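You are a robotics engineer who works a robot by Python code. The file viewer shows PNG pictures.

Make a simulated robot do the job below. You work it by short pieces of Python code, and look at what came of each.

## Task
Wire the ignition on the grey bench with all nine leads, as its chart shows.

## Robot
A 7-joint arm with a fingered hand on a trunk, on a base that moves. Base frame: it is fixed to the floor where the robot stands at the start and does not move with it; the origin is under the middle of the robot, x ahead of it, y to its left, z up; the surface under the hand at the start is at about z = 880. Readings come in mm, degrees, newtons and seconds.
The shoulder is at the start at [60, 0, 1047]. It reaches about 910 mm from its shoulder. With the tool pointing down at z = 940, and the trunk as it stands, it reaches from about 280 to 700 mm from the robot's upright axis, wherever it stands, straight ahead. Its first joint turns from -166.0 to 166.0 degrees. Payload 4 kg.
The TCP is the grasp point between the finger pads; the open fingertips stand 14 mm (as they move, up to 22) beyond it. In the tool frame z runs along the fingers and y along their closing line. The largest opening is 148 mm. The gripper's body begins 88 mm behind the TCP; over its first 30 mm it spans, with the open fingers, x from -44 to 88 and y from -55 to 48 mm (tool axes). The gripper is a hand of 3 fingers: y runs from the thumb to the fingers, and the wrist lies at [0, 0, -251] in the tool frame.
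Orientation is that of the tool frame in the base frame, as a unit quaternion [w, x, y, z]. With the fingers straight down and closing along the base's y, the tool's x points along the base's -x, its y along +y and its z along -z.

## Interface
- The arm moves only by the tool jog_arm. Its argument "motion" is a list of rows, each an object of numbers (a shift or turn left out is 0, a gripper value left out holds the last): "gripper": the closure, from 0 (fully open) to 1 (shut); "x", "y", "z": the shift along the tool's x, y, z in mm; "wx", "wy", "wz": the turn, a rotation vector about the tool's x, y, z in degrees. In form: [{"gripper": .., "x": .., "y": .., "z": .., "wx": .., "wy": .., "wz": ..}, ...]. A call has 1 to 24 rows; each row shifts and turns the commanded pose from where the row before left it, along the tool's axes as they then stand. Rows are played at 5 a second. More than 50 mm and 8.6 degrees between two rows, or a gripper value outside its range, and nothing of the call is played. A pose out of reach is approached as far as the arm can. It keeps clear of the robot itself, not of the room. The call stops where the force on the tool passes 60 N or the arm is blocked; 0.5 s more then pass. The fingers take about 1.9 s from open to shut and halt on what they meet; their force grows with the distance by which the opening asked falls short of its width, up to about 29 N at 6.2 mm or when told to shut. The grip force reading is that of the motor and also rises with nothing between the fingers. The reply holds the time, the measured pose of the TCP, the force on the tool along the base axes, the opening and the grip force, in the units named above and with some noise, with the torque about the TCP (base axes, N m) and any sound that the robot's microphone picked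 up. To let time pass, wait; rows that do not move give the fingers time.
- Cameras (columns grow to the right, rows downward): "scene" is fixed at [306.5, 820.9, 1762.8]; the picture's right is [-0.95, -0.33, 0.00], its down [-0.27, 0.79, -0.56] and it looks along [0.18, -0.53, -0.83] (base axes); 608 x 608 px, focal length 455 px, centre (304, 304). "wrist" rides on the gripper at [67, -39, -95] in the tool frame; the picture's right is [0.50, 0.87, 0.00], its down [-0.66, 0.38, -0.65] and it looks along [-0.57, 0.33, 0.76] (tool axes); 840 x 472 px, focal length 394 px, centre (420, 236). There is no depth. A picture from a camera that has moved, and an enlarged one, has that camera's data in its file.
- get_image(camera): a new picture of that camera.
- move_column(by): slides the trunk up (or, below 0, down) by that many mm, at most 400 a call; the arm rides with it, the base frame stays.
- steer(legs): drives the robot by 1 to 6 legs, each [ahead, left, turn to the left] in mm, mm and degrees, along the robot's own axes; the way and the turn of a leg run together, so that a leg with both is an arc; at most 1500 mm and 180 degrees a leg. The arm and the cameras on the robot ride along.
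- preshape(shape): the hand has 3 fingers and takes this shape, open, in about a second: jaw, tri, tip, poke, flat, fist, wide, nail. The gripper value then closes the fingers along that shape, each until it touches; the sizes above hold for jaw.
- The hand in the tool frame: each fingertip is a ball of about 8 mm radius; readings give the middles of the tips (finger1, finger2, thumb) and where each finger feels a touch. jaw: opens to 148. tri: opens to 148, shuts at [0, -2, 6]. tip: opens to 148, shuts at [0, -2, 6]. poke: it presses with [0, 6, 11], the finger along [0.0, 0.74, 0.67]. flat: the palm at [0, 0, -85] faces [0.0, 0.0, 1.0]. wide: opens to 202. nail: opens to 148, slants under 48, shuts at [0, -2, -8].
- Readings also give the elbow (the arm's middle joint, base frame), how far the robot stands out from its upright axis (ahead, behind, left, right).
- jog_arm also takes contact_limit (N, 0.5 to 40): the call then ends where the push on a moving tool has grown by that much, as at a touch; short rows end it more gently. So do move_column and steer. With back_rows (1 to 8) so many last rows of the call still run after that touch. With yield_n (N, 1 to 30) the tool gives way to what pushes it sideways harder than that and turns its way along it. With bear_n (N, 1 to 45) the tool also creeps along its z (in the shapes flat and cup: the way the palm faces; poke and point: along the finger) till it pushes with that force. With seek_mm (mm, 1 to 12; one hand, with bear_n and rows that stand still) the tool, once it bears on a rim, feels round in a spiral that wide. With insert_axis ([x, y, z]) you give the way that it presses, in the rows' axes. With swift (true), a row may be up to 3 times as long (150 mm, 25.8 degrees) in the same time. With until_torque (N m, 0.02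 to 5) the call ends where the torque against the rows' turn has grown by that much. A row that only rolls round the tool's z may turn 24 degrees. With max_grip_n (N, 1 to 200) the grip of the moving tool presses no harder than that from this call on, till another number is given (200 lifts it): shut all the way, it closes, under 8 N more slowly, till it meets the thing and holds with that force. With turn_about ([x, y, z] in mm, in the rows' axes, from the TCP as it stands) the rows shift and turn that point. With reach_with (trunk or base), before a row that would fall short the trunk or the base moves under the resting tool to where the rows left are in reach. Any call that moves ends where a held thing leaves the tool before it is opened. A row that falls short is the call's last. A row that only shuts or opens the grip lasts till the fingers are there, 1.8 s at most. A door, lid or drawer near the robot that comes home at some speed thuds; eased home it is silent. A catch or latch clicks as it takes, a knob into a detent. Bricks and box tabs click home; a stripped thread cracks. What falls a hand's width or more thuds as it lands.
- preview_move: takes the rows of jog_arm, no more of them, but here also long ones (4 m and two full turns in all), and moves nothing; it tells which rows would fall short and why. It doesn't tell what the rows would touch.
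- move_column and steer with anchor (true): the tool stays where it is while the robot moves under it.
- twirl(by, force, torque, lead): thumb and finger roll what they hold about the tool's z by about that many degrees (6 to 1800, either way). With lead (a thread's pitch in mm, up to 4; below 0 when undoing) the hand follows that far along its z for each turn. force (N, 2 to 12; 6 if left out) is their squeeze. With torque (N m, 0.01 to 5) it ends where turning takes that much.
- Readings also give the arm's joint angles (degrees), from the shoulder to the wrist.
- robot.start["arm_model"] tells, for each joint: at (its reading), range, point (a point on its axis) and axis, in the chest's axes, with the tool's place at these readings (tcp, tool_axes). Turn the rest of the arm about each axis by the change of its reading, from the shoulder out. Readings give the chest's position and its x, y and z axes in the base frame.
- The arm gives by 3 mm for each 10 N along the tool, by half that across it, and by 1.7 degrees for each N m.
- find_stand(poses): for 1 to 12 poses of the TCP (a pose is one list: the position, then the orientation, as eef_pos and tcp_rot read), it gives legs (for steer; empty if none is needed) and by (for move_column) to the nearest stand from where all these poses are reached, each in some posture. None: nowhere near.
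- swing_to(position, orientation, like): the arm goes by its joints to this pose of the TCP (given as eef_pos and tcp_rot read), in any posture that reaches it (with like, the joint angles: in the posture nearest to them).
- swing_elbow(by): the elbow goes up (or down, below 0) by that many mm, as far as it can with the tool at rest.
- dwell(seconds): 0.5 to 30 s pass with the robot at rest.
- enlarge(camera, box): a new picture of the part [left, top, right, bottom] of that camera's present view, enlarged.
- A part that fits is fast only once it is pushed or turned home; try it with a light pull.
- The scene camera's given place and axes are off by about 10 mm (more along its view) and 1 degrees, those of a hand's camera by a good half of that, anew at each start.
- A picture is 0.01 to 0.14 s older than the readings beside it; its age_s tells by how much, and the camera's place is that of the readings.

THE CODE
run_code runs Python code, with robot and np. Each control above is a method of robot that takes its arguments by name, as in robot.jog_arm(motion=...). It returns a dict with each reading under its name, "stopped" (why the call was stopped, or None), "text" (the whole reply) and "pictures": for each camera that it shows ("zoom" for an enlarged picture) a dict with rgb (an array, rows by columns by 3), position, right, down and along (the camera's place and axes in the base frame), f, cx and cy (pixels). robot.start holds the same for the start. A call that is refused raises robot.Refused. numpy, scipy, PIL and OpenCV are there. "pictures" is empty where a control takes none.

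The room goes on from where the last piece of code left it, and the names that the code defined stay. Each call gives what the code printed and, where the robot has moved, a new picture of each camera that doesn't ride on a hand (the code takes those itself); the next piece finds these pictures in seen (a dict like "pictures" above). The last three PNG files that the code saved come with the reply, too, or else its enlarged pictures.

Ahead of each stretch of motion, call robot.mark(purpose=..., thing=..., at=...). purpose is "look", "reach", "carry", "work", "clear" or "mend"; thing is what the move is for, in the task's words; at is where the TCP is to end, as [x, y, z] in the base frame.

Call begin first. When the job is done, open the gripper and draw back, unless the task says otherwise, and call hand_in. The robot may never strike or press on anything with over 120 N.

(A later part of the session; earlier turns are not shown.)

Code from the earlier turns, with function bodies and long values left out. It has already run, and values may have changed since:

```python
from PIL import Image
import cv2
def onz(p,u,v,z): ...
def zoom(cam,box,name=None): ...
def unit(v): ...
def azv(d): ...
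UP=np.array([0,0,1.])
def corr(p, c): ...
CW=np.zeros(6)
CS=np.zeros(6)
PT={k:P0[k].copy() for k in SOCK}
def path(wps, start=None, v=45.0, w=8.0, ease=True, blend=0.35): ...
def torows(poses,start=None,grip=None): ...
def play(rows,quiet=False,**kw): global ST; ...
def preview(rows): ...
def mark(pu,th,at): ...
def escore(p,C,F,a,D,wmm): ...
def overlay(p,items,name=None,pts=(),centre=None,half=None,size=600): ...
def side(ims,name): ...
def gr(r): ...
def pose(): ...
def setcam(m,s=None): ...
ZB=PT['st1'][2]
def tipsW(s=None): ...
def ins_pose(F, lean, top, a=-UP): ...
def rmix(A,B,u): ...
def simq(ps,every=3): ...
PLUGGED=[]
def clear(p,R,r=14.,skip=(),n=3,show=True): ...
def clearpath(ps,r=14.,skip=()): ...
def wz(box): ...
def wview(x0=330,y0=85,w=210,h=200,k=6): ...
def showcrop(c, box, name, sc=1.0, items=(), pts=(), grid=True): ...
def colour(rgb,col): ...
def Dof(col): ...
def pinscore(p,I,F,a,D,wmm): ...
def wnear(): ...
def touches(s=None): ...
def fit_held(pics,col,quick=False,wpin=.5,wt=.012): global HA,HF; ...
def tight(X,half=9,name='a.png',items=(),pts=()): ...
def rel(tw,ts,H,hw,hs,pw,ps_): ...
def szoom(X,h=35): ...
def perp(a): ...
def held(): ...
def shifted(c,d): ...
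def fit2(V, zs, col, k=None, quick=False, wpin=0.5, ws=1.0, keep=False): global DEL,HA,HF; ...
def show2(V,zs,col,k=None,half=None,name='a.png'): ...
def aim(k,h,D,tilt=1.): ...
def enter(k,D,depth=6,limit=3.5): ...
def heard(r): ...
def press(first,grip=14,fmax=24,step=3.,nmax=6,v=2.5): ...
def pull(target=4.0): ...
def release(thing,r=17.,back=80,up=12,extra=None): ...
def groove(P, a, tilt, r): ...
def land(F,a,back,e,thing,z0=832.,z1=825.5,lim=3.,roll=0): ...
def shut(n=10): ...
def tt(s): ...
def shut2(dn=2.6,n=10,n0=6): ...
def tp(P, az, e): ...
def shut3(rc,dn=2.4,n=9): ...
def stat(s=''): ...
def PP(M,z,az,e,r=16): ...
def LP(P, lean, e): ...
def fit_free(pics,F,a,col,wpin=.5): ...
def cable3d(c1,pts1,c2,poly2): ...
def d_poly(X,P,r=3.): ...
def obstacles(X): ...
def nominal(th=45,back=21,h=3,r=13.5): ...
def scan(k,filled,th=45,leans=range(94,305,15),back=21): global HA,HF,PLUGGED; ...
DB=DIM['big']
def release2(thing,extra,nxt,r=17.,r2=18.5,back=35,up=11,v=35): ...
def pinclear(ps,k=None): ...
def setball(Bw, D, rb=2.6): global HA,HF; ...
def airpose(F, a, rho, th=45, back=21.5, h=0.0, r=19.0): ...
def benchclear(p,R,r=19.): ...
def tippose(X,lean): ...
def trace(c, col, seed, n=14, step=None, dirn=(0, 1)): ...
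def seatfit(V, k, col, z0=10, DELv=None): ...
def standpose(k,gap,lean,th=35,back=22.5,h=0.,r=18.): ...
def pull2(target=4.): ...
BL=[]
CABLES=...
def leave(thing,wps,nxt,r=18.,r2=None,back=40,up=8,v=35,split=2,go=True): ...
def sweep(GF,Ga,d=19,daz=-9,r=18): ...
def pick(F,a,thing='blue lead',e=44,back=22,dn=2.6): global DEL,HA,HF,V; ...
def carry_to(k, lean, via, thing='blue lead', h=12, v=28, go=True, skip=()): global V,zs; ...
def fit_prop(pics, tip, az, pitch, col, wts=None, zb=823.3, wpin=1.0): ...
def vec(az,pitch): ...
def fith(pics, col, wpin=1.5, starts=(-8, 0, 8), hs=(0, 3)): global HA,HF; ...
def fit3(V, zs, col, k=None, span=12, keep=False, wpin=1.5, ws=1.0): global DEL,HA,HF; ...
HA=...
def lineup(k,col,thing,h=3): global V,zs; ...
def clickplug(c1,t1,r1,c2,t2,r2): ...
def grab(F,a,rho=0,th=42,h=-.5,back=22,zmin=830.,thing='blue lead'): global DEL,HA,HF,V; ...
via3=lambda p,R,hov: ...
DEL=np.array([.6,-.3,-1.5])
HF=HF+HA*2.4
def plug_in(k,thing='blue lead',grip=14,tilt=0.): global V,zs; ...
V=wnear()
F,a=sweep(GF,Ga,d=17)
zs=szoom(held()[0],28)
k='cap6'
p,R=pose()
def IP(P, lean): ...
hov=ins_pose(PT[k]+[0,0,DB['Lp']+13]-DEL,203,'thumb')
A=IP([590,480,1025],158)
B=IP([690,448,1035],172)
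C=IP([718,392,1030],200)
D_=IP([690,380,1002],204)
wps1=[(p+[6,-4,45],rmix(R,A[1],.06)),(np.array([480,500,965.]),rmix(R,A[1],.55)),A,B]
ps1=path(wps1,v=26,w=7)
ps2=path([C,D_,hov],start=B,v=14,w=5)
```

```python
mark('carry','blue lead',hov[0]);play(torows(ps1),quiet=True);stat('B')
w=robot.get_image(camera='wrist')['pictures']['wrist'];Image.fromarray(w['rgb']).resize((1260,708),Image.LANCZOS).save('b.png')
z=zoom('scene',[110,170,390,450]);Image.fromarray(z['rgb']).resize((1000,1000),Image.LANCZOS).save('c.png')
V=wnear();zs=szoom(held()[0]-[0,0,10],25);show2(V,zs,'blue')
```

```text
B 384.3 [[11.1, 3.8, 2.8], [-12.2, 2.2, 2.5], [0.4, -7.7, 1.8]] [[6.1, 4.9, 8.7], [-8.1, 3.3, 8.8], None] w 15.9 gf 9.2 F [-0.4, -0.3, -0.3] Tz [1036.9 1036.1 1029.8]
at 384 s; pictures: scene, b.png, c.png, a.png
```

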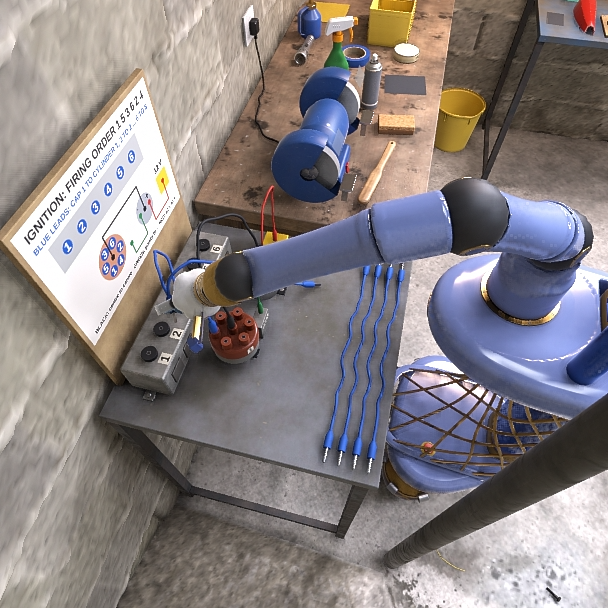

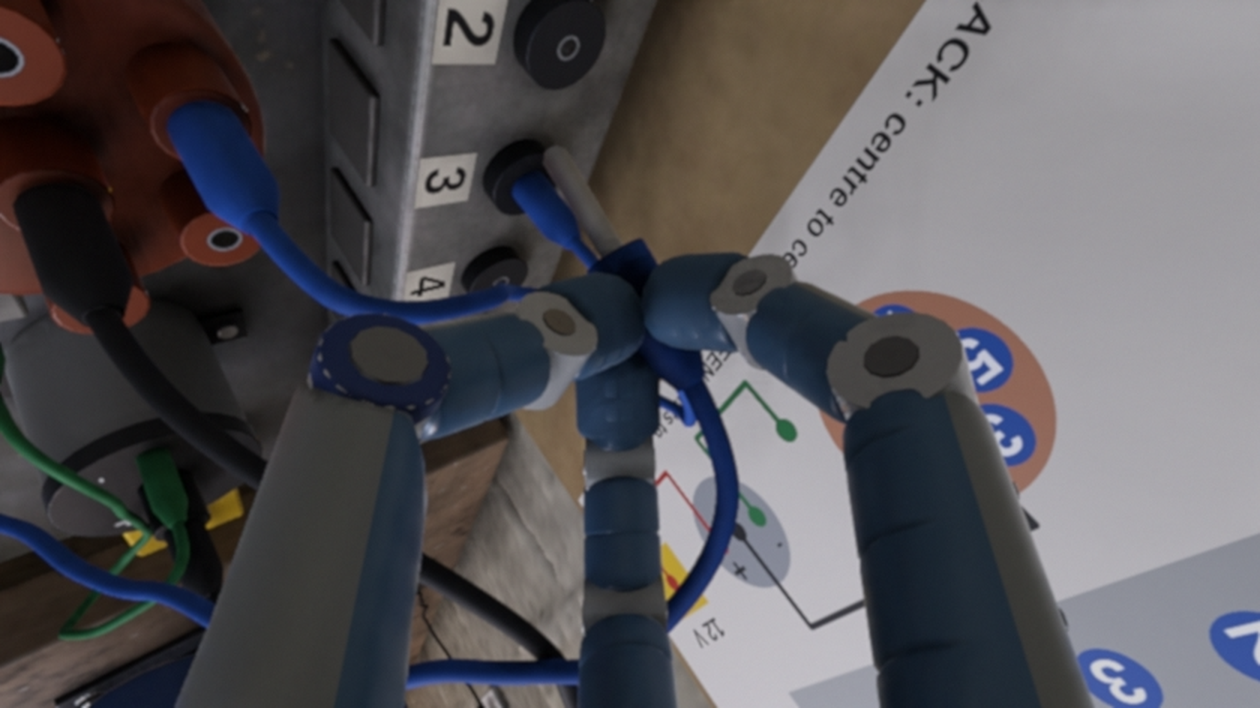

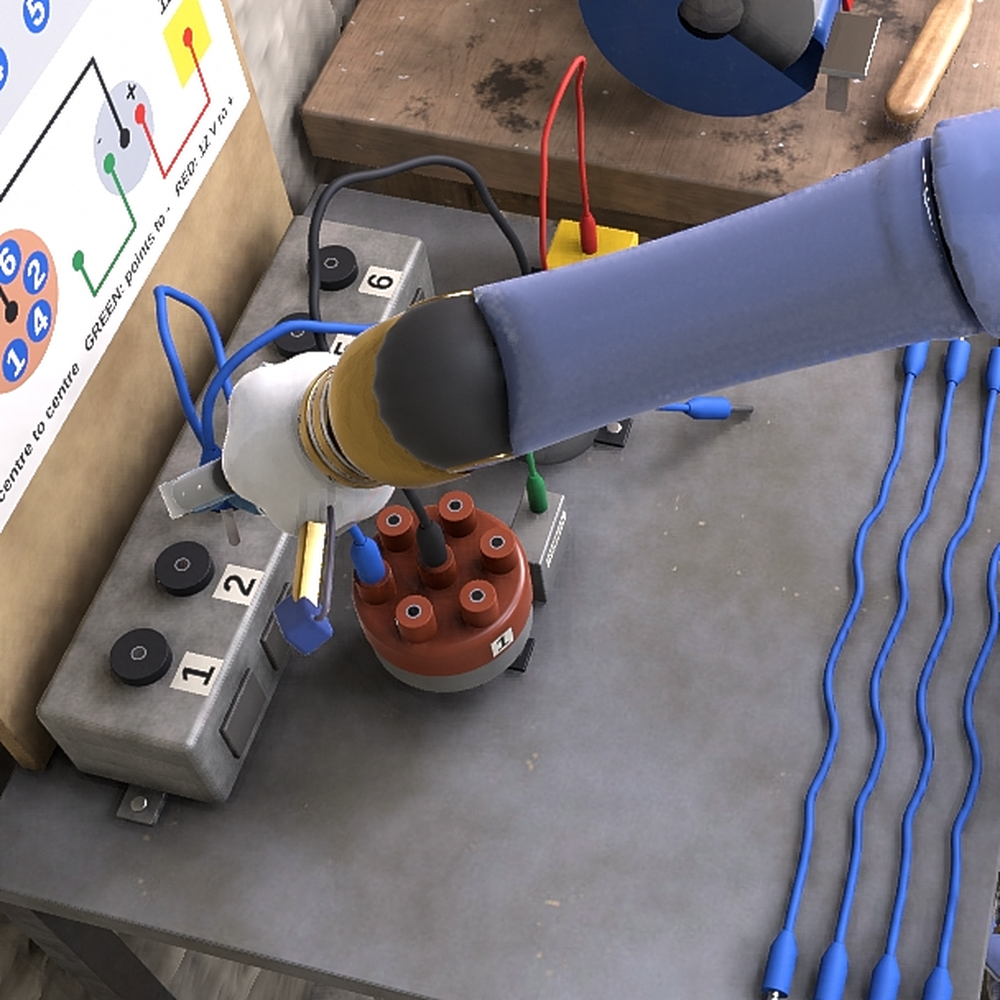

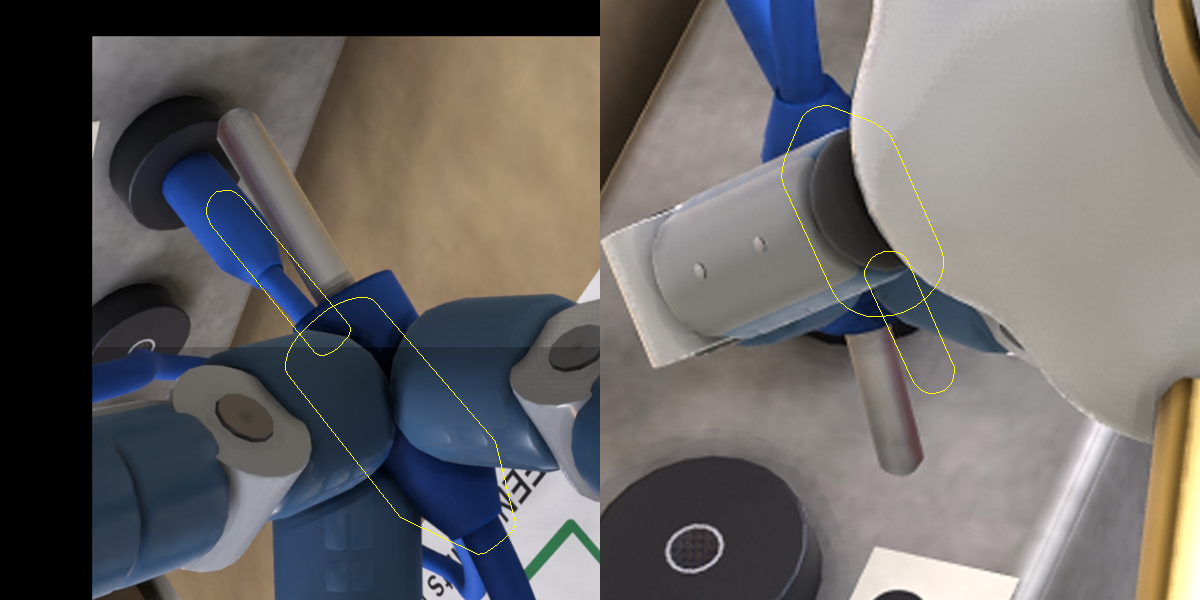

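```python
HF0,HA0=HF.copy(),HA.copy()
fith([V,zs],'blue',starts=(-16,-8,0),hs=(5,8));show2(V,zs,'blue');print(HF,HA)
r=robot.dwell(seconds=.5);ST=r;stat()
```

```text
held: h 9.9 side -1.5 theta 57.8 yaw 11.4 grip 24.7 scores [1.46, 1.67, 1.43, 1.75, 2.09, 1.53]
[  2.3 -10.1  22.4] [ 0.2 -0.8  0.5]
 385.0 [[11.1, 3.8, 2.8], [-12.2, 2.2, 2.5], [0.4, -7.7, 1.8]] [[5.9, 5.0, 9.0], [-8.4, 4.7, 8.9], None] w 15.9 gf 8.4 F [-0.5, 0.6, 0.4] Tz [1036.4 1035.7 1029.4]
at 385 s; pictures: scene, a.png
```

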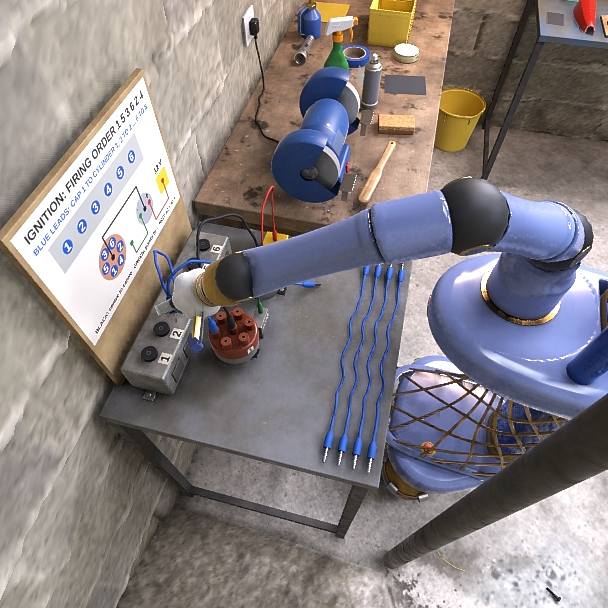

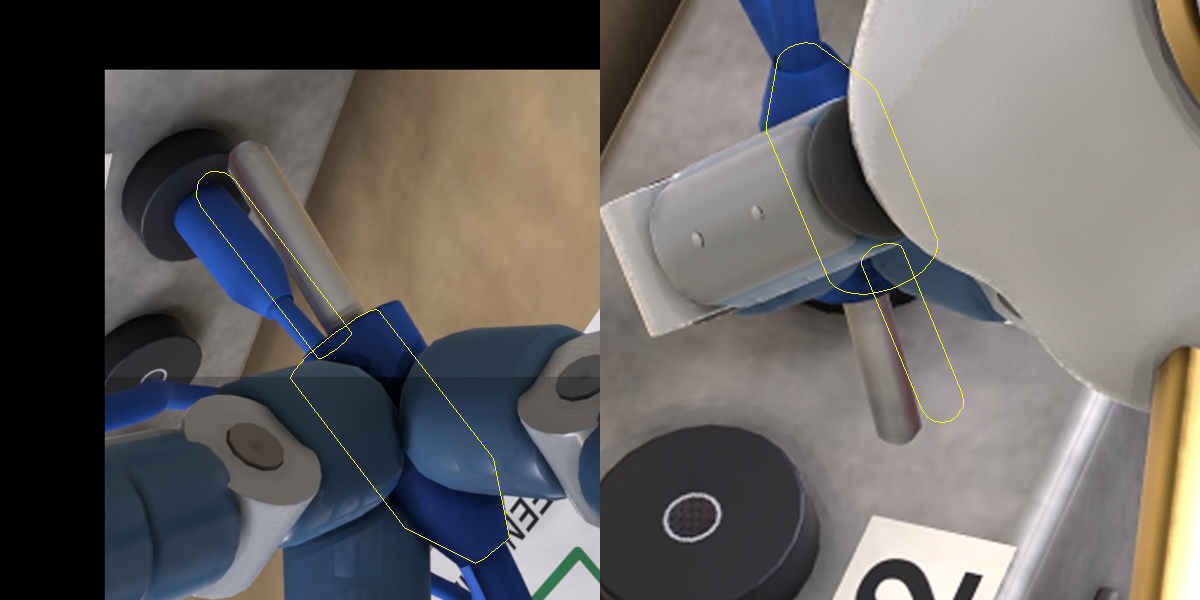

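```python
wb=corr(setcam(w),CW);zc=corr(z,CS);sz=z['rgb'].shape[0]/1000;print(z['rgb'].shape,w['rgb'].shape)
P=cable3d(wb,[(x/1.5,y/1.5) for x,y in[(105,322),(150,390),(210,440),(262,478),(430,572),(500,612),(555,657)]],zc,[(x*sz,y*sz) for x,y in[(427,530),(405,490),(360,420),(322,345),(315,280),(320,200),(360,172)]])
best=[]
p,R=pose();T=np.array(ST['fingertips']);M=(T[0]+T[1])/2
for yaw in(.15,.3):
  for th in(50,60):
    a_=unit(np.array([yaw,-np.sin(np.radians(th)),np.cos(np.radians(th))]));n_=np.array([0,np.cos(np.radians(th)),np.sin(np.radians(th))])
    F_,a_=fit_free([V,shifted(zs,-DEL)],p+R@(M+n_*8+a_*24+[1.5,0,0]),R@a_,'blue',wpin=2.);best.append((F_,a_))
side([overlay(q,[(F_,a_,DB) for F_,a_ in best],centre=best[0][0],half=42) for q in(V,shifted(zs,-DEL))],'a.png')
for F_,a_ in best:
    hf,ha=R.T@(F_-p),R.T@a_;C=hf+ha*((M-hf)@ha);print(hf,ha.round(2),C-M,(hf-C)@ha)
```

```text
(608, 608, 3) (472, 840, 3)
[608.7 407.5 967.2] 0.0
[611.2 409.  988.4] 0.1
[ 617.9  405.4 1002. ] 0.5
[ 622.9  404.1 1013.4] 0.3
[ 648.8  387.7 1044.1] 0.2
[ 719.4  226.6 1040.2] 0.3
[ 680.6  348.9 1075.8] 0.0
blue face [ 700.7  451.8 1013.3] az 115.1 pitch -68.7 score 1.99 tip [696.  461.7 985.3]
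blue face [ 697.2  450.5 1013.6] az 134.5 pitch -65.6 score 1.42 tip [688.6 459.3 986.3]
blue face [ 700.7  451.8 1013.2] az 115.1 pitch -68.6 score 1.99 tip [696.1 461.7 985.3]
blue face [ 700.7  451.8 1013.3] az 115.1 pitch -68.7 score 1.99 tip [696.1 461.7 985.3]
[ 5.4 -8.4 23.1] [ 0.3 -0.8  0.6] [-0.8  5.7  8.5] 21.86638686545229
[  3.6 -10.5  20.7] [ 0.2 -0.9  0.4] [-1.1  4.3  8.9] 20.6835343250639
[ 5.3 -8.4 23.2] [ 0.3 -0.8  0.5] [-0.9  5.7  8.7] 21.888937453589158
[ 5.4 -8.4 23.1] [ 0.3 -0.8  0.6] [-0.8  5.7  8.6] 21.8696259109296
at 385 s; pictures: a.png
```

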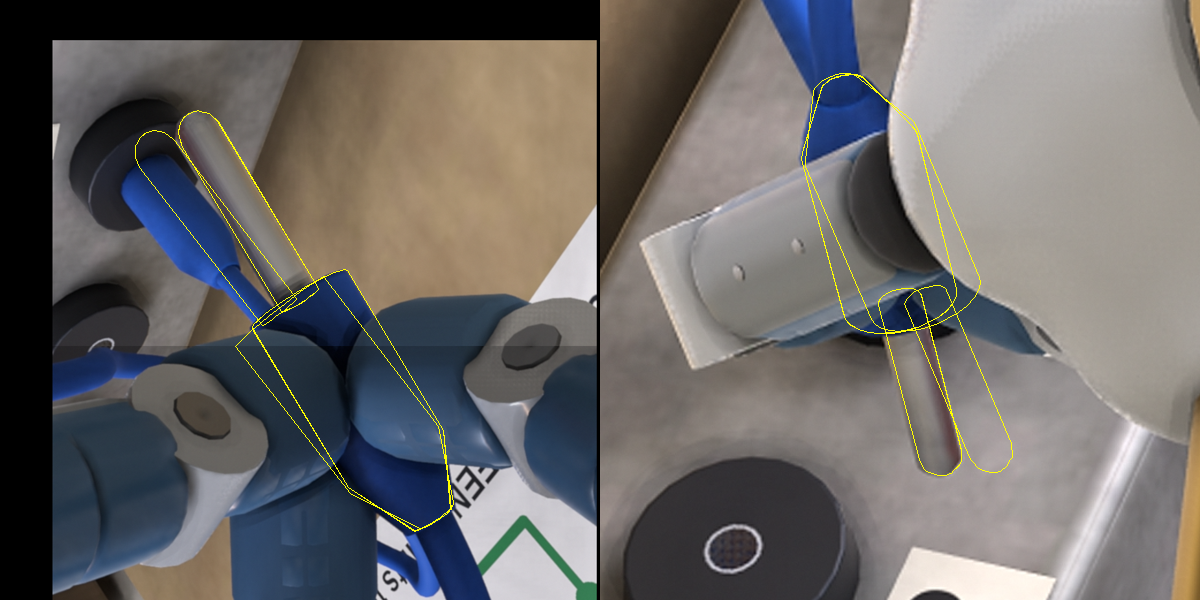

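```python
HF,HA=R.T@(best[0][0]-p),R.T@best[0][1]
Rf=tp([0,0,0],105,86)[1];tipf=np.array([455,530,ZB+5.]);fin=(tipf-DEL-Rf@(HF+HA*30),Rf);print(fin[0],Rf@HA)
wps=[(np.array([590,485,1018.]),A[1]),(np.array([500,505,940.]),rmix(A[1],Rf,.55)),(fin[0]+[4,0,18],rmix(A[1],Rf,.95)),fin]
ps=path(wps,v=22,w=6);clearpath(ps,13.);pinclear(ps);simq(ps,4);t=preview(torows(ps))
if 'every row' in t:
    mark('mend','blue lead',fin[0]);play(torows(ps),quiet=True);stat('down')
    w=robot.get_image(camera='wrist')['pictures']['wrist'];Image.fromarray(w['rgb']).resize((1260,708),Image.LANCZOS).save('b.png')
    z=zoom('scene',[130,180,410,460]);Image.fromarray(z['rgb']).resize((1000,1000),Image.LANCZOS).save('c.png')
```

```text
[449.8 493.  862.4] [ 0.1  0.9 -0.5]
clearance [47, 48, 52, 60, 66, 73, 76, 73, 69, 70, 76, 80, 80, 78, 76, 71, 68, 67, 67]
[(47.1, 'cable blue3', 'thumb-tip'), (51.9, 'cable black', 'f2-mid'), (60.4, 'plug cap3', 'thumb-tip')]
pin clearance [48, 47, 49, 54, 56, 56, 60, 65, 70, 74, 79, 86, 94, 102, 108, 116, 123, 126, 128]
[ 680.7  451.5 1034.2] [-54.  50. -35.  77.  -9.  27.  54.] 0.0 elbow [ 227.   384.3 1341.1] wrist [ 512.3  480.6 1218.1] cam [ 599.9  533.3 1077.1]
[ 603.9  479.5 1018.8] [-69.  52. -44.  83.  -8.  35.  71.] 0.0 elbow [ 170.1  425.5 1335.9] wrist [ 446.   537.5 1205. ] cam [ 540.9  574.6 1063.8]
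[544.7 495.1 978.7] [-69.  52. -40.  82.   2.  44.  81.] 0.0 elbow [ 168.8  427.5 1334.1] wrist [ 433.3  556.1 1195.3] cam [ 516.2  593.2 1046.6]
[493.8 502.5 931.2] [-64.  51. -33.  85.  15.  47.  88.] 0.0 elbow [ 186.6  416.2 1336.7] wrist [ 439.9  538.9 1173.6] cam [ 506.5  586.3 1019.8]
[455.1 493.3 881.7] [-55.  50. -25.  92.  29.  43.  89.] 0.0 elbow [ 219.2  392.  1339.6] wrist [ 451.7  486.1 1132.6] cam [505.4 548.4 979. ]
[449.8 493.  862.4] [-53.  51. -23.  93.  33.  42.  88.] 0.0 elbow [ 230.8  388.8 1332.4] wrist [ 454.3  476.  1112.8] cam [506.1 541.5 959.9]
preview: every row is in reach
fingertips at the last pose, as now bent (base frame): [[463.0, 493.0, 860.0], [440.0, 489.0, 860.0], [449.0, 501.0, 861.0]]
down 389.3 [[12.2, 2.5, 3.3], [-11.2, 4.3, 2.7], [0.4, -7.7, 1.8]] [[6.8, 3.3, 9.5], [-7.0, 7.9, 11.2], [1.9, -5.5, 8.8]] w 16.0 gf 9.2 F [-0.4, -0.4, 0.1] Tz [859.5 859.9 861.7]
at 389 s; pictures: scene, b.png, c.png
```

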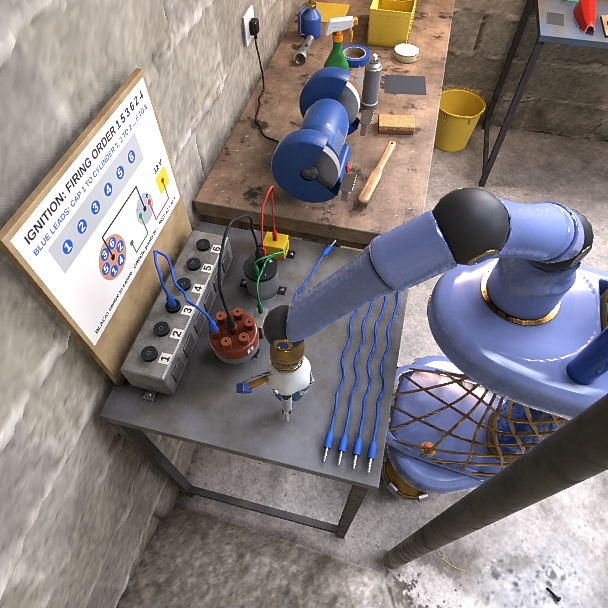

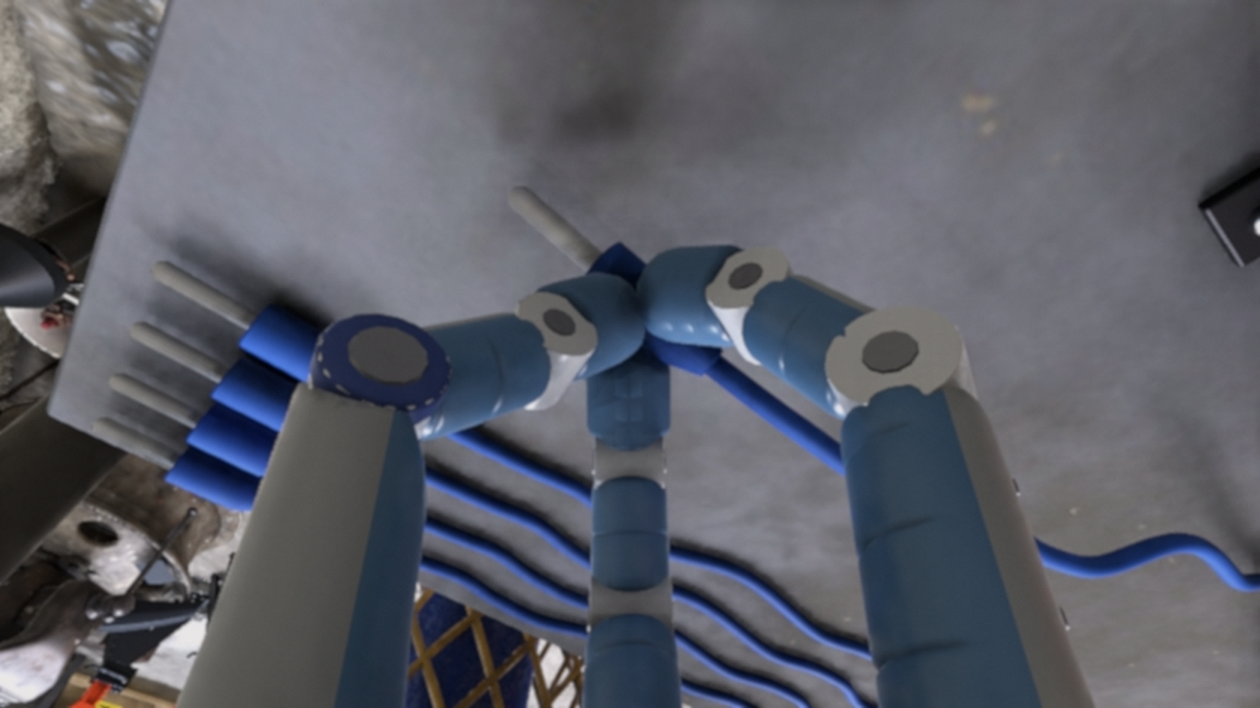

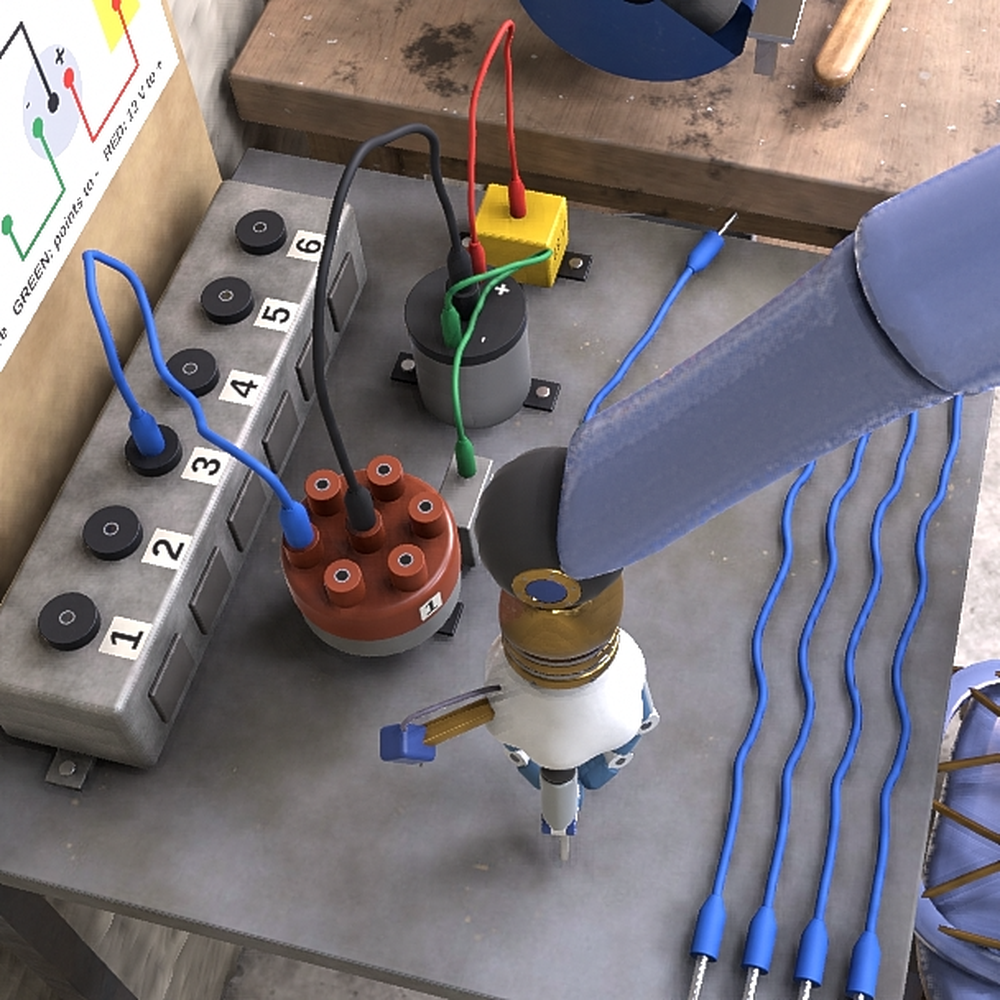

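```python
S=corr(robot.get_image(camera='scene')['pictures']['scene'],CS)
ze=corr(zoom('scene',[240,400,400,560]),CS);Image.fromarray(ze['rgb']).resize((900,900),Image.LANCZOS).save('b.png')
V=wnear();zs=szoom(held()[0],28);p,R=pose()
a_=azv(105)*np.cos(np.radians(12))-UP*np.sin(np.radians(12));T=tipsW();Mp=(T[0]+T[1])/2
F_,a_=fit_free([V,shifted(zs,-DEL)],Mp-[0,0,11]+a_*22,a_,'blue',wpin=2.)
side([overlay(q,[(F_,a_,DB)],centre=F_,half=42) for q in(V,shifted(zs,-DEL))],'a.png');HF,HA=R.T@(F_-p),R.T@a_;print(HF,HA)
```

```text
blue face [448.1 507.7 845.5] az 106.4 pitch -23.4 score 1.41 tip [440.3 534.1 833.6]
[  2.1 -11.7  18.4] [-0.  -0.9  0.5]
at 389 s; pictures: b.png, a.png
```

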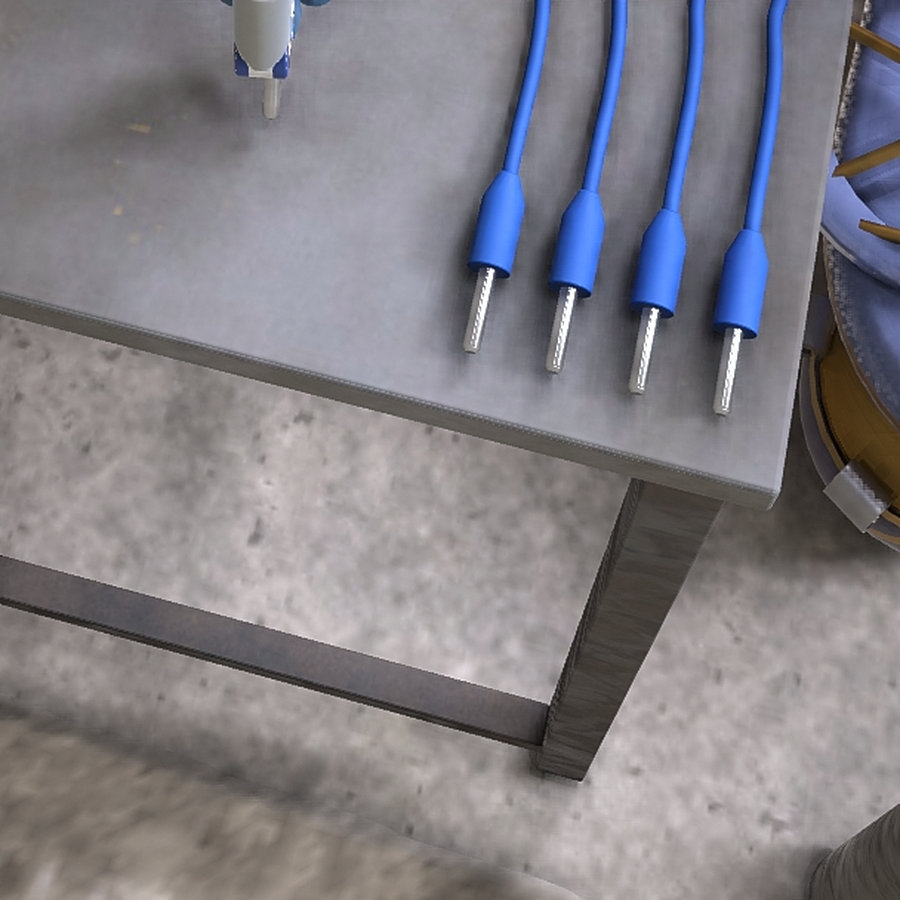

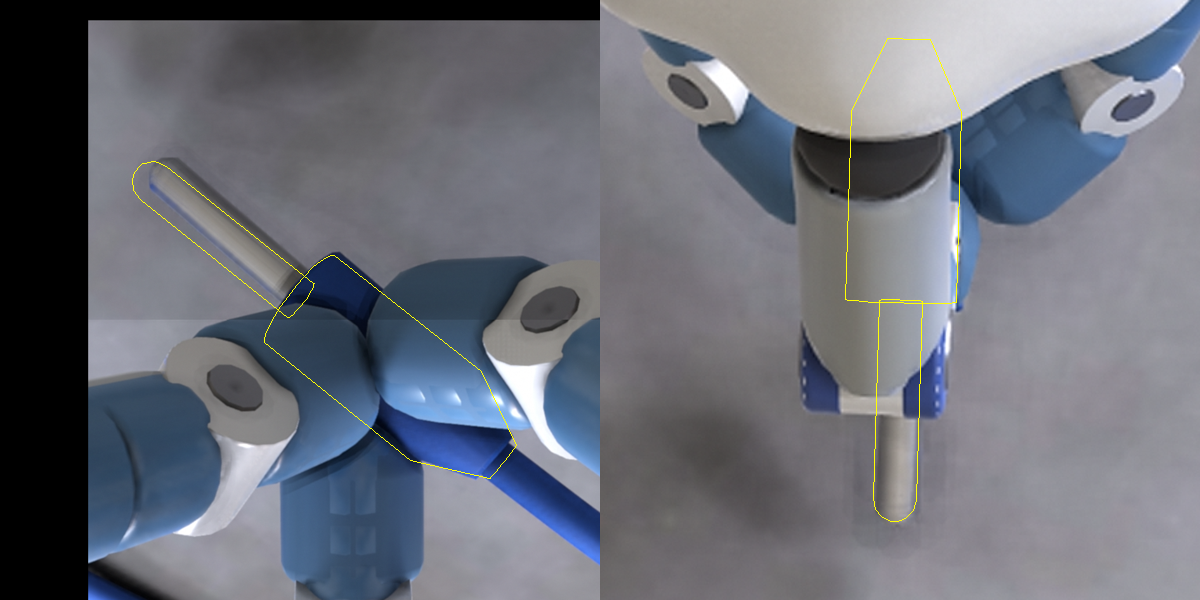

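```python
s_=ze['rgb'].shape[0]/900
E0,E1=onz(ze,0,293*s_,ZB),onz(ze,778*s_,491*s_,ZB);print(E0,E1)
for u,v in[(470,352),(553,372),(637,393),(721,414)]: print(onz(ze,u*s_,v*s_,827.2))
ed=unit(E0-E1);en=np.array([-ed[1],ed[0],0]);print(ed,en)
def over(X): return (np.array(X)-E1)@en
print(over(held()[0]),[round(over(b[0]),1) for b in BL])
```

```text
[513.6 621.7 819. ] [230.4 600.9 819. ]
[345.2 591.  827.2]
[315.4 588.5 827.2]
[285.4 586.3 827.2]
[255.7 584.1 827.2]
[1.  0.1 0. ] [-0.1  1.   0. ]
-108.8688686345516 [np.float64(-49.1), np.float64(-48.9), np.float64(-49.0), np.float64(-48.9), np.float64(-48.8), np.float64(-48.7)]
at 389 s; pictures: none, as the robot has not moved
```

```python
Rf=tp([0,0,0],100,66)[1];Ff=np.array([425,0,823.5]);Ff[1]=600;Ff=Ff+en*(40-over(Ff));fin=(Ff-Rf@HF,Rf);print(Ff,fin[0],Rf@HA)
p,R=pose()
ps=path([((p+fin[0])/2+[0,0,8],rmix(R,Rf,.5)),(fin[0]+[1,-14,5],rmix(R,Rf,.92)),fin],v=20,w=5);simq(ps,3)
for p_,R_ in ps: print((p_+R_@(HF+HA*30)).round(),round(over(p_+R_@(HF+HA*30))),(p_+np.array(ST['fingertips'])@R_.T)[:,2].round())
t=preview(torows(ps))
```

```text
[421.  655.  823.5] [422.  636.7 835.5] [-0.2  1.  -0.1]
[447.4 504.1 862.2] [-52.  51. -21.  92.  34.  41.  88.] 0.0 elbow [ 232.4  387.1 1332.7] wrist [ 452.6  479.5 1111.9] cam [504.5 549.1 960.9]
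[436.2 562.1 856.8] [-50.  53. -15.  89.  40.  39.  87.] 0.0 elbow [ 240.7  387.9 1323.1] wrist [ 447.8  503.5 1100.6] cam [497.7 591.4 958.7]
[424.  618.1 841.9] [-48.  56.  -8.  86.  47.  35.  85.] 0.0 elbow [ 254.   390.3 1303.9] wrist [ 440.6  526.5 1075. ] cam [489.5 631.3 944.7]
[422.  636.7 835.5] [-47.  58.  -6.  83.  49.  34.  84.] 0.0 elbow [ 258.5  392.9 1293.8] wrist [ 439.7  536.1 1064.8] cam [488.5 645.3 938.2]
[439. 544. 834.] -71 [859. 859. 861.]
[435. 565. 834.] -51 [857. 857. 860.]
[431. 586. 835.] -30 [855. 856. 859.]
[428. 606. 834.] -9 [853. 853. 857.]
[424. 626. 832.] 11 [849. 849. 853.]
[420. 646. 829.] 31 [843. 843. 848.]
[417. 665. 826.] 50 [838. 838. 843.]
[415. 679. 823.] 64 [834. 833. 839.]
[415. 684. 821.] 70 [832. 831. 837.]
preview: every row is in reach
fingertips at the last pose, as now bent (base frame): [[436.0, 638.0, 832.0], [413.0, 632.0, 831.0], [422.0, 643.0, 836.0]]
at 389 s; pictures: scene
```

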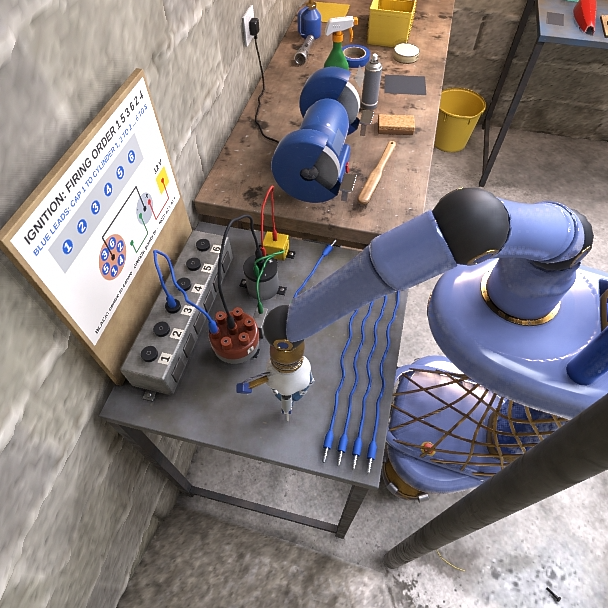

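```python
fin=(fin[0]+[0,0,1.5],Rf)
ps=path([((p+fin[0])/2+[0,0,8],rmix(R,Rf,.5)),(fin[0]+[1,-14,5],rmix(R,Rf,.92)),fin],v=20,w=5)
mark('mend','blue lead',fin[0]);play(torows(ps),quiet=True);stat('edge')
play([dict(gripper=gr(19.5))]+[dict()]*4,quiet=True);stat('open')
V=wnear();zs=szoom(Ff,32)
F,a=fit_free([V,shifted(zs,-DEL)],Ff-[0,0,4],unit(azv(100)-UP*.15),'blue',wpin=1.5)
side([overlay(q,[(F,a,DB)],centre=F,half=45) for q in(V,shifted(zs,-DEL))],'a.png');print(over(F))
```

```text
edge 391.6 [[10.9, 2.2, 3.0], [-10.5, 4.3, 4.2], [-0.3, -7.7, 2.1]] [[7.4, 4.5, 9.8], [-7.6, 7.0, 11.6], None] w 15.4 gf 8.8 F [-0.2, 0.6, 1.0] Tz [834.8 833.  839.6] stopped in row 9: the held thing left the tool; the commanded pose is now the measured one 
open 393.3 [[16.6, 10.0, 5.9], [-17.1, 10.5, 6.1], [0.5, -18.4, 6.3]] [None, None, None] w 21.7 gf 0.1 F [-0.7, 0.1, -0.2] Tz [829.1 828.8 840. ]  
blue face [419.6 653.1 820.9] az 96.2 pitch -8.5 score 1.13 tip [416.4 682.6 816.4]
38.254058035558714
at 393 s; pictures: scene, a.png
```

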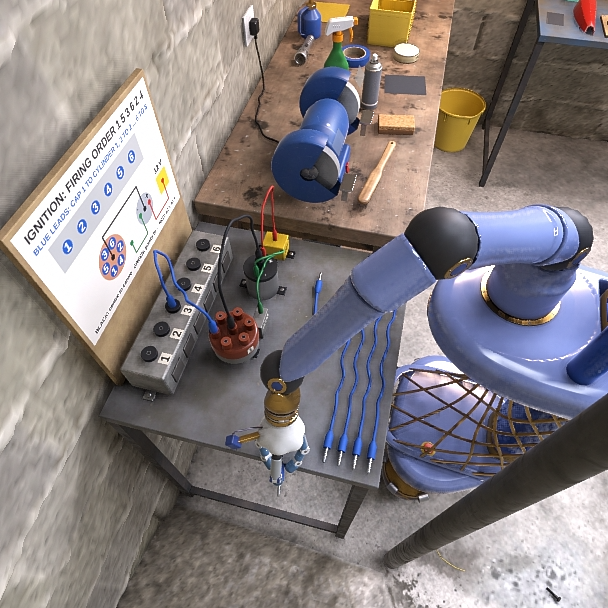

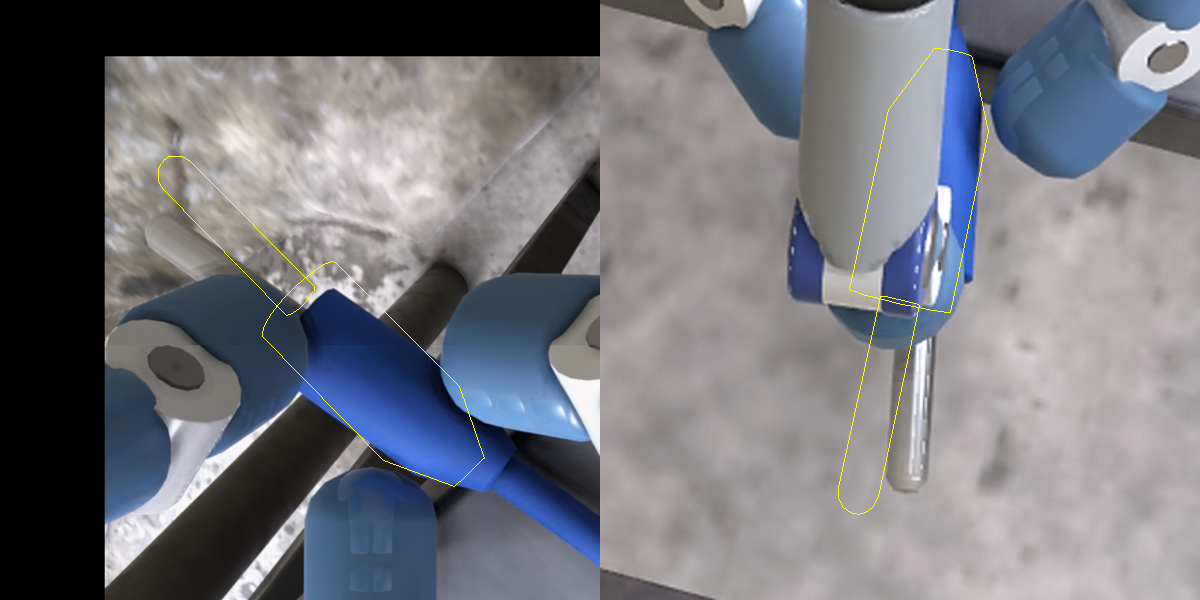

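```python
import io,contextlib
def fsc(pics,F,a,w=.7,wpin=1.5):
    return sum(escore(q,colour(q['rgb'],'blue'),F,a,DB,w)*2+wpin*pinscore(q,cv2.GaussianBlur(q['rgb'],(0,0),1.).astype(np.float32),F,a,DB,w) for q in pics)/len(pics)
def fitm(pics,F,az,pitch,daz=(-8,0,8),dp=(-8,0,8),dl=(0,),show=True,wpin=1.5):
    res=[]
    for u in daz:
        for v in dp:
            for l in dl:
                a0=vec(az+u,pitch+v);am=vec(az,pitch)
                with contextlib.redirect_stdout(io.StringIO()): F_,a_=fit_free(pics,np.array(F)-am*25+a0*(25+l),a0,'blue',wpin=wpin)
                res.append((fsc(pics,F_,a_,wpin=wpin),F_,a_))
    res.sort(key=lambda t:-t[0]);s,F_,a_=res[0]
    print('face',F_,'az',round(np.degrees(np.arctan2(a_[1],a_[0])),1),'pitch',round(np.degrees(np.arcsin(a_[2])),1),'tip',F_+a_*30,[round(float(t[0]),2) for t in res[:5]])
    if show: side([overlay(q,[(F_,a_,DB)],centre=F_,half=45) for q in pics],'a.png')
    return F_,a_
print(vec(90,10))
F,a=fitm([V,shifted(zs,-DEL)],[416,650,824],102,0,dl=(-3,1));print(over(F))
```

```text
[0.  1.  0.2]
face [418.  648.9 823.9] az 105.0 pitch -2.9 tip [410.2 677.8 822.3] [2.04, 2.04, 2.04, 2.04, 2.02]
34.15307100987558
at 393 s; pictures: a.png
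```

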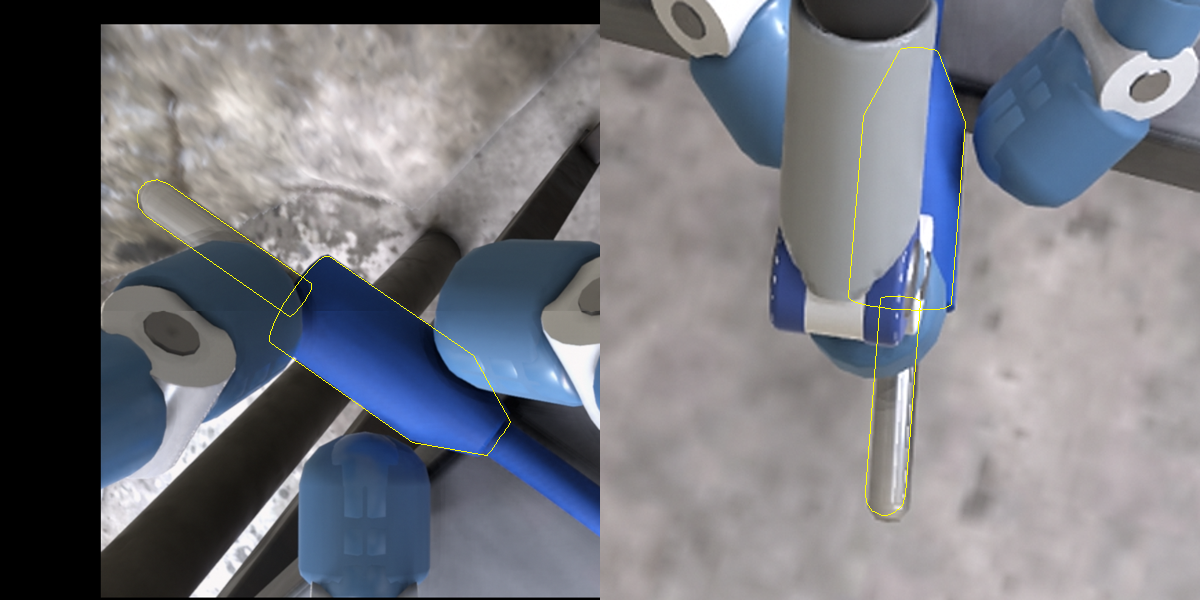

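```python
p,R=pose();T=tipsW();Mp=(T[0]+T[1])/2;print('pinch behind face',(F-Mp)@a,'lat',np.cross(a,Mp-F)[2])
g1=PP(F-a*19,827.5,103,62,19.5);g2=PP(F-a*19+azv(103)*25,826.5,103,54,19.5)
mark('mend','blue lead',g2[0])
play(torows([g1])+[dict(gripper=gr(13.6)),dict()],quiet=True,max_grip_n=9);stat('shut')
play(torows(path([g2],v=9,w=4)),quiet=True);stat('out')
play([dict(gripper=gr(19.5))]+[dict()]*4,quiet=True);stat('open')
Ff=F+azv(103)*25
V=wnear();zs=szoom(Ff,32)
F,a=fitm([V,shifted(zs,-DEL)],Ff-[0,0,4],103,-8);print(over(F))
```

```text
pinch behind face 25.488063538050188 lat 1.6483923339894408
shut 394.6 [[12.1, 5.5, 5.0], [-12.3, 6.2, 5.0], [-0.6, -11.0, 5.1]] [[6.2, 7.4, 7.2], [-6.3, 6.5, 7.8], [-1.9, -10.6, 13.4]] w 13.7 gf 0.0 F [-0.4, 0.0, 0.1] Tz [831.  830.6 838.6]  
out 396.2 [[12.4, 7.2, 5.6], [-11.8, 6.9, 5.9], [-0.1, -13.9, 5.5]] [[6.5, 8.5, 7.9], [-6.5, 8.6, 7.9], None] w 11.8 gf 0.2 F [-0.7, -0.1, -0.2] Tz [828.6 828.7 841.1]  
open 397.7 [[16.8, 10.6, 6.4], [-17.6, 10.2, 5.6], [-0.1, -18.9, 6.1]] [None, None, None] w 22.6 gf 0.1 F [-0.5, 0.2, -1.6] Tz [825.5 826.5 843. ]  
face [413.  674.2 823.1] az 101.1 pitch -1.8 tip [407.2 703.6 822.2] [1.32, 1.31, 1.25, 1.19, 1.17]
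59.748148188479696
at 398 s; pictures: scene, a.png
```

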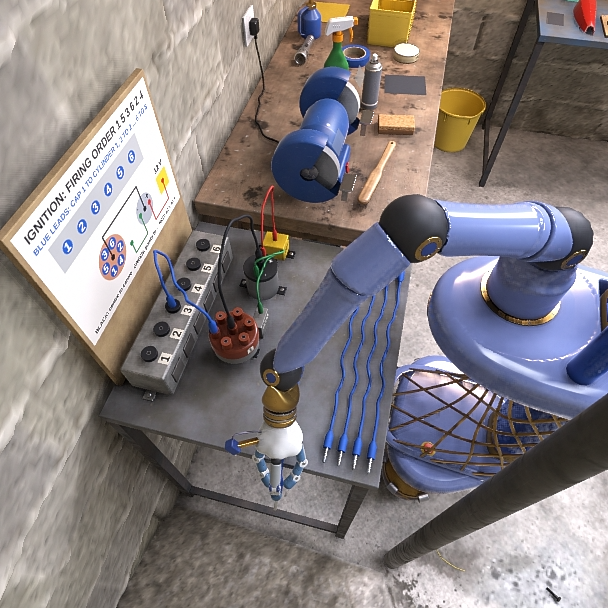

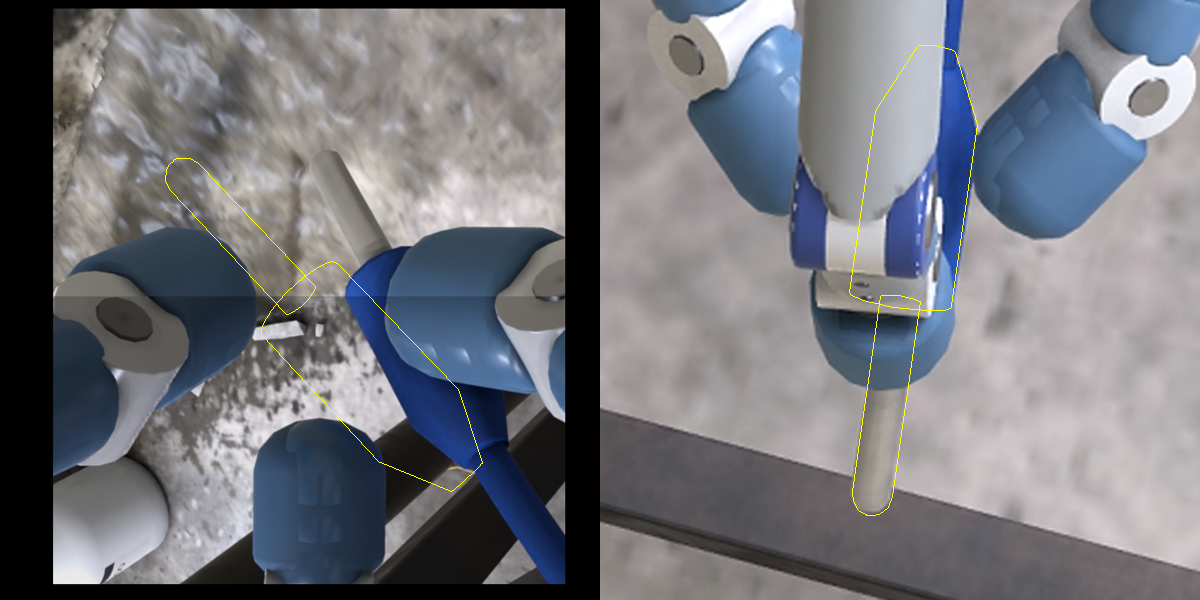

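```python
F,a=fitm([V,shifted(zs,-DEL)],Ff-[0,2,16],101,-25,daz=(-5,5),dp=(-10,0,10));print(over(F))
```

```text
face [415.5 670.9 801.3] az 98.0 pitch -25.0 tip [411.7 697.8 788.6] [1.85, 1.62, 1.62, 1.62, 1.35]
56.29690843107261
at 398 s; pictures: a.png
```

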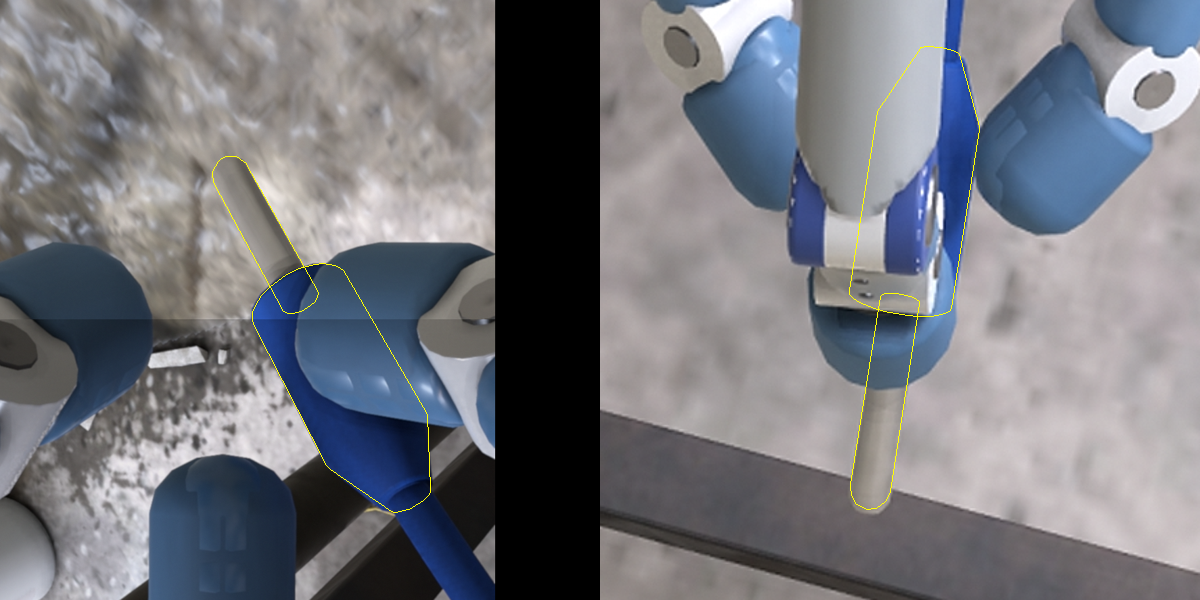

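```python
h_=grab(F,a,rho=0,th=40,h=-3.8,back=22,zmin=0.)
```

```text
in 399.6 [[15.8, 10.8, 5.5], [-17.6, 10.2, 5.6], [-0.1, -18.9, 6.1]] [None, None, None] w 22.6 gf 0.1 F [1.0, 0.4, 0.2] Tz [806.3 806.5 818.4]  
shut 400.8 [[13.4, 7.4, 4.4], [-13.1, 7.0, 4.3], [-0.2, -13.1, 3.7]] [[7.0, 6.5, 4.5], [-7.1, 7.7, 4.8], [-0.1, -8.1, 6.9]] w 17.9 gf 8.9 F [-0.5, 0.0, -0.1] Tz [808.7 809.  818.1]  
held: h -2.4 side -0.0 theta 40.8 yaw 3.2 grip 21.6 scores [1.81, 1.8, 1.81, 1.81, 1.78, 1.19]
at 401 s; pictures: scene, a.png
```

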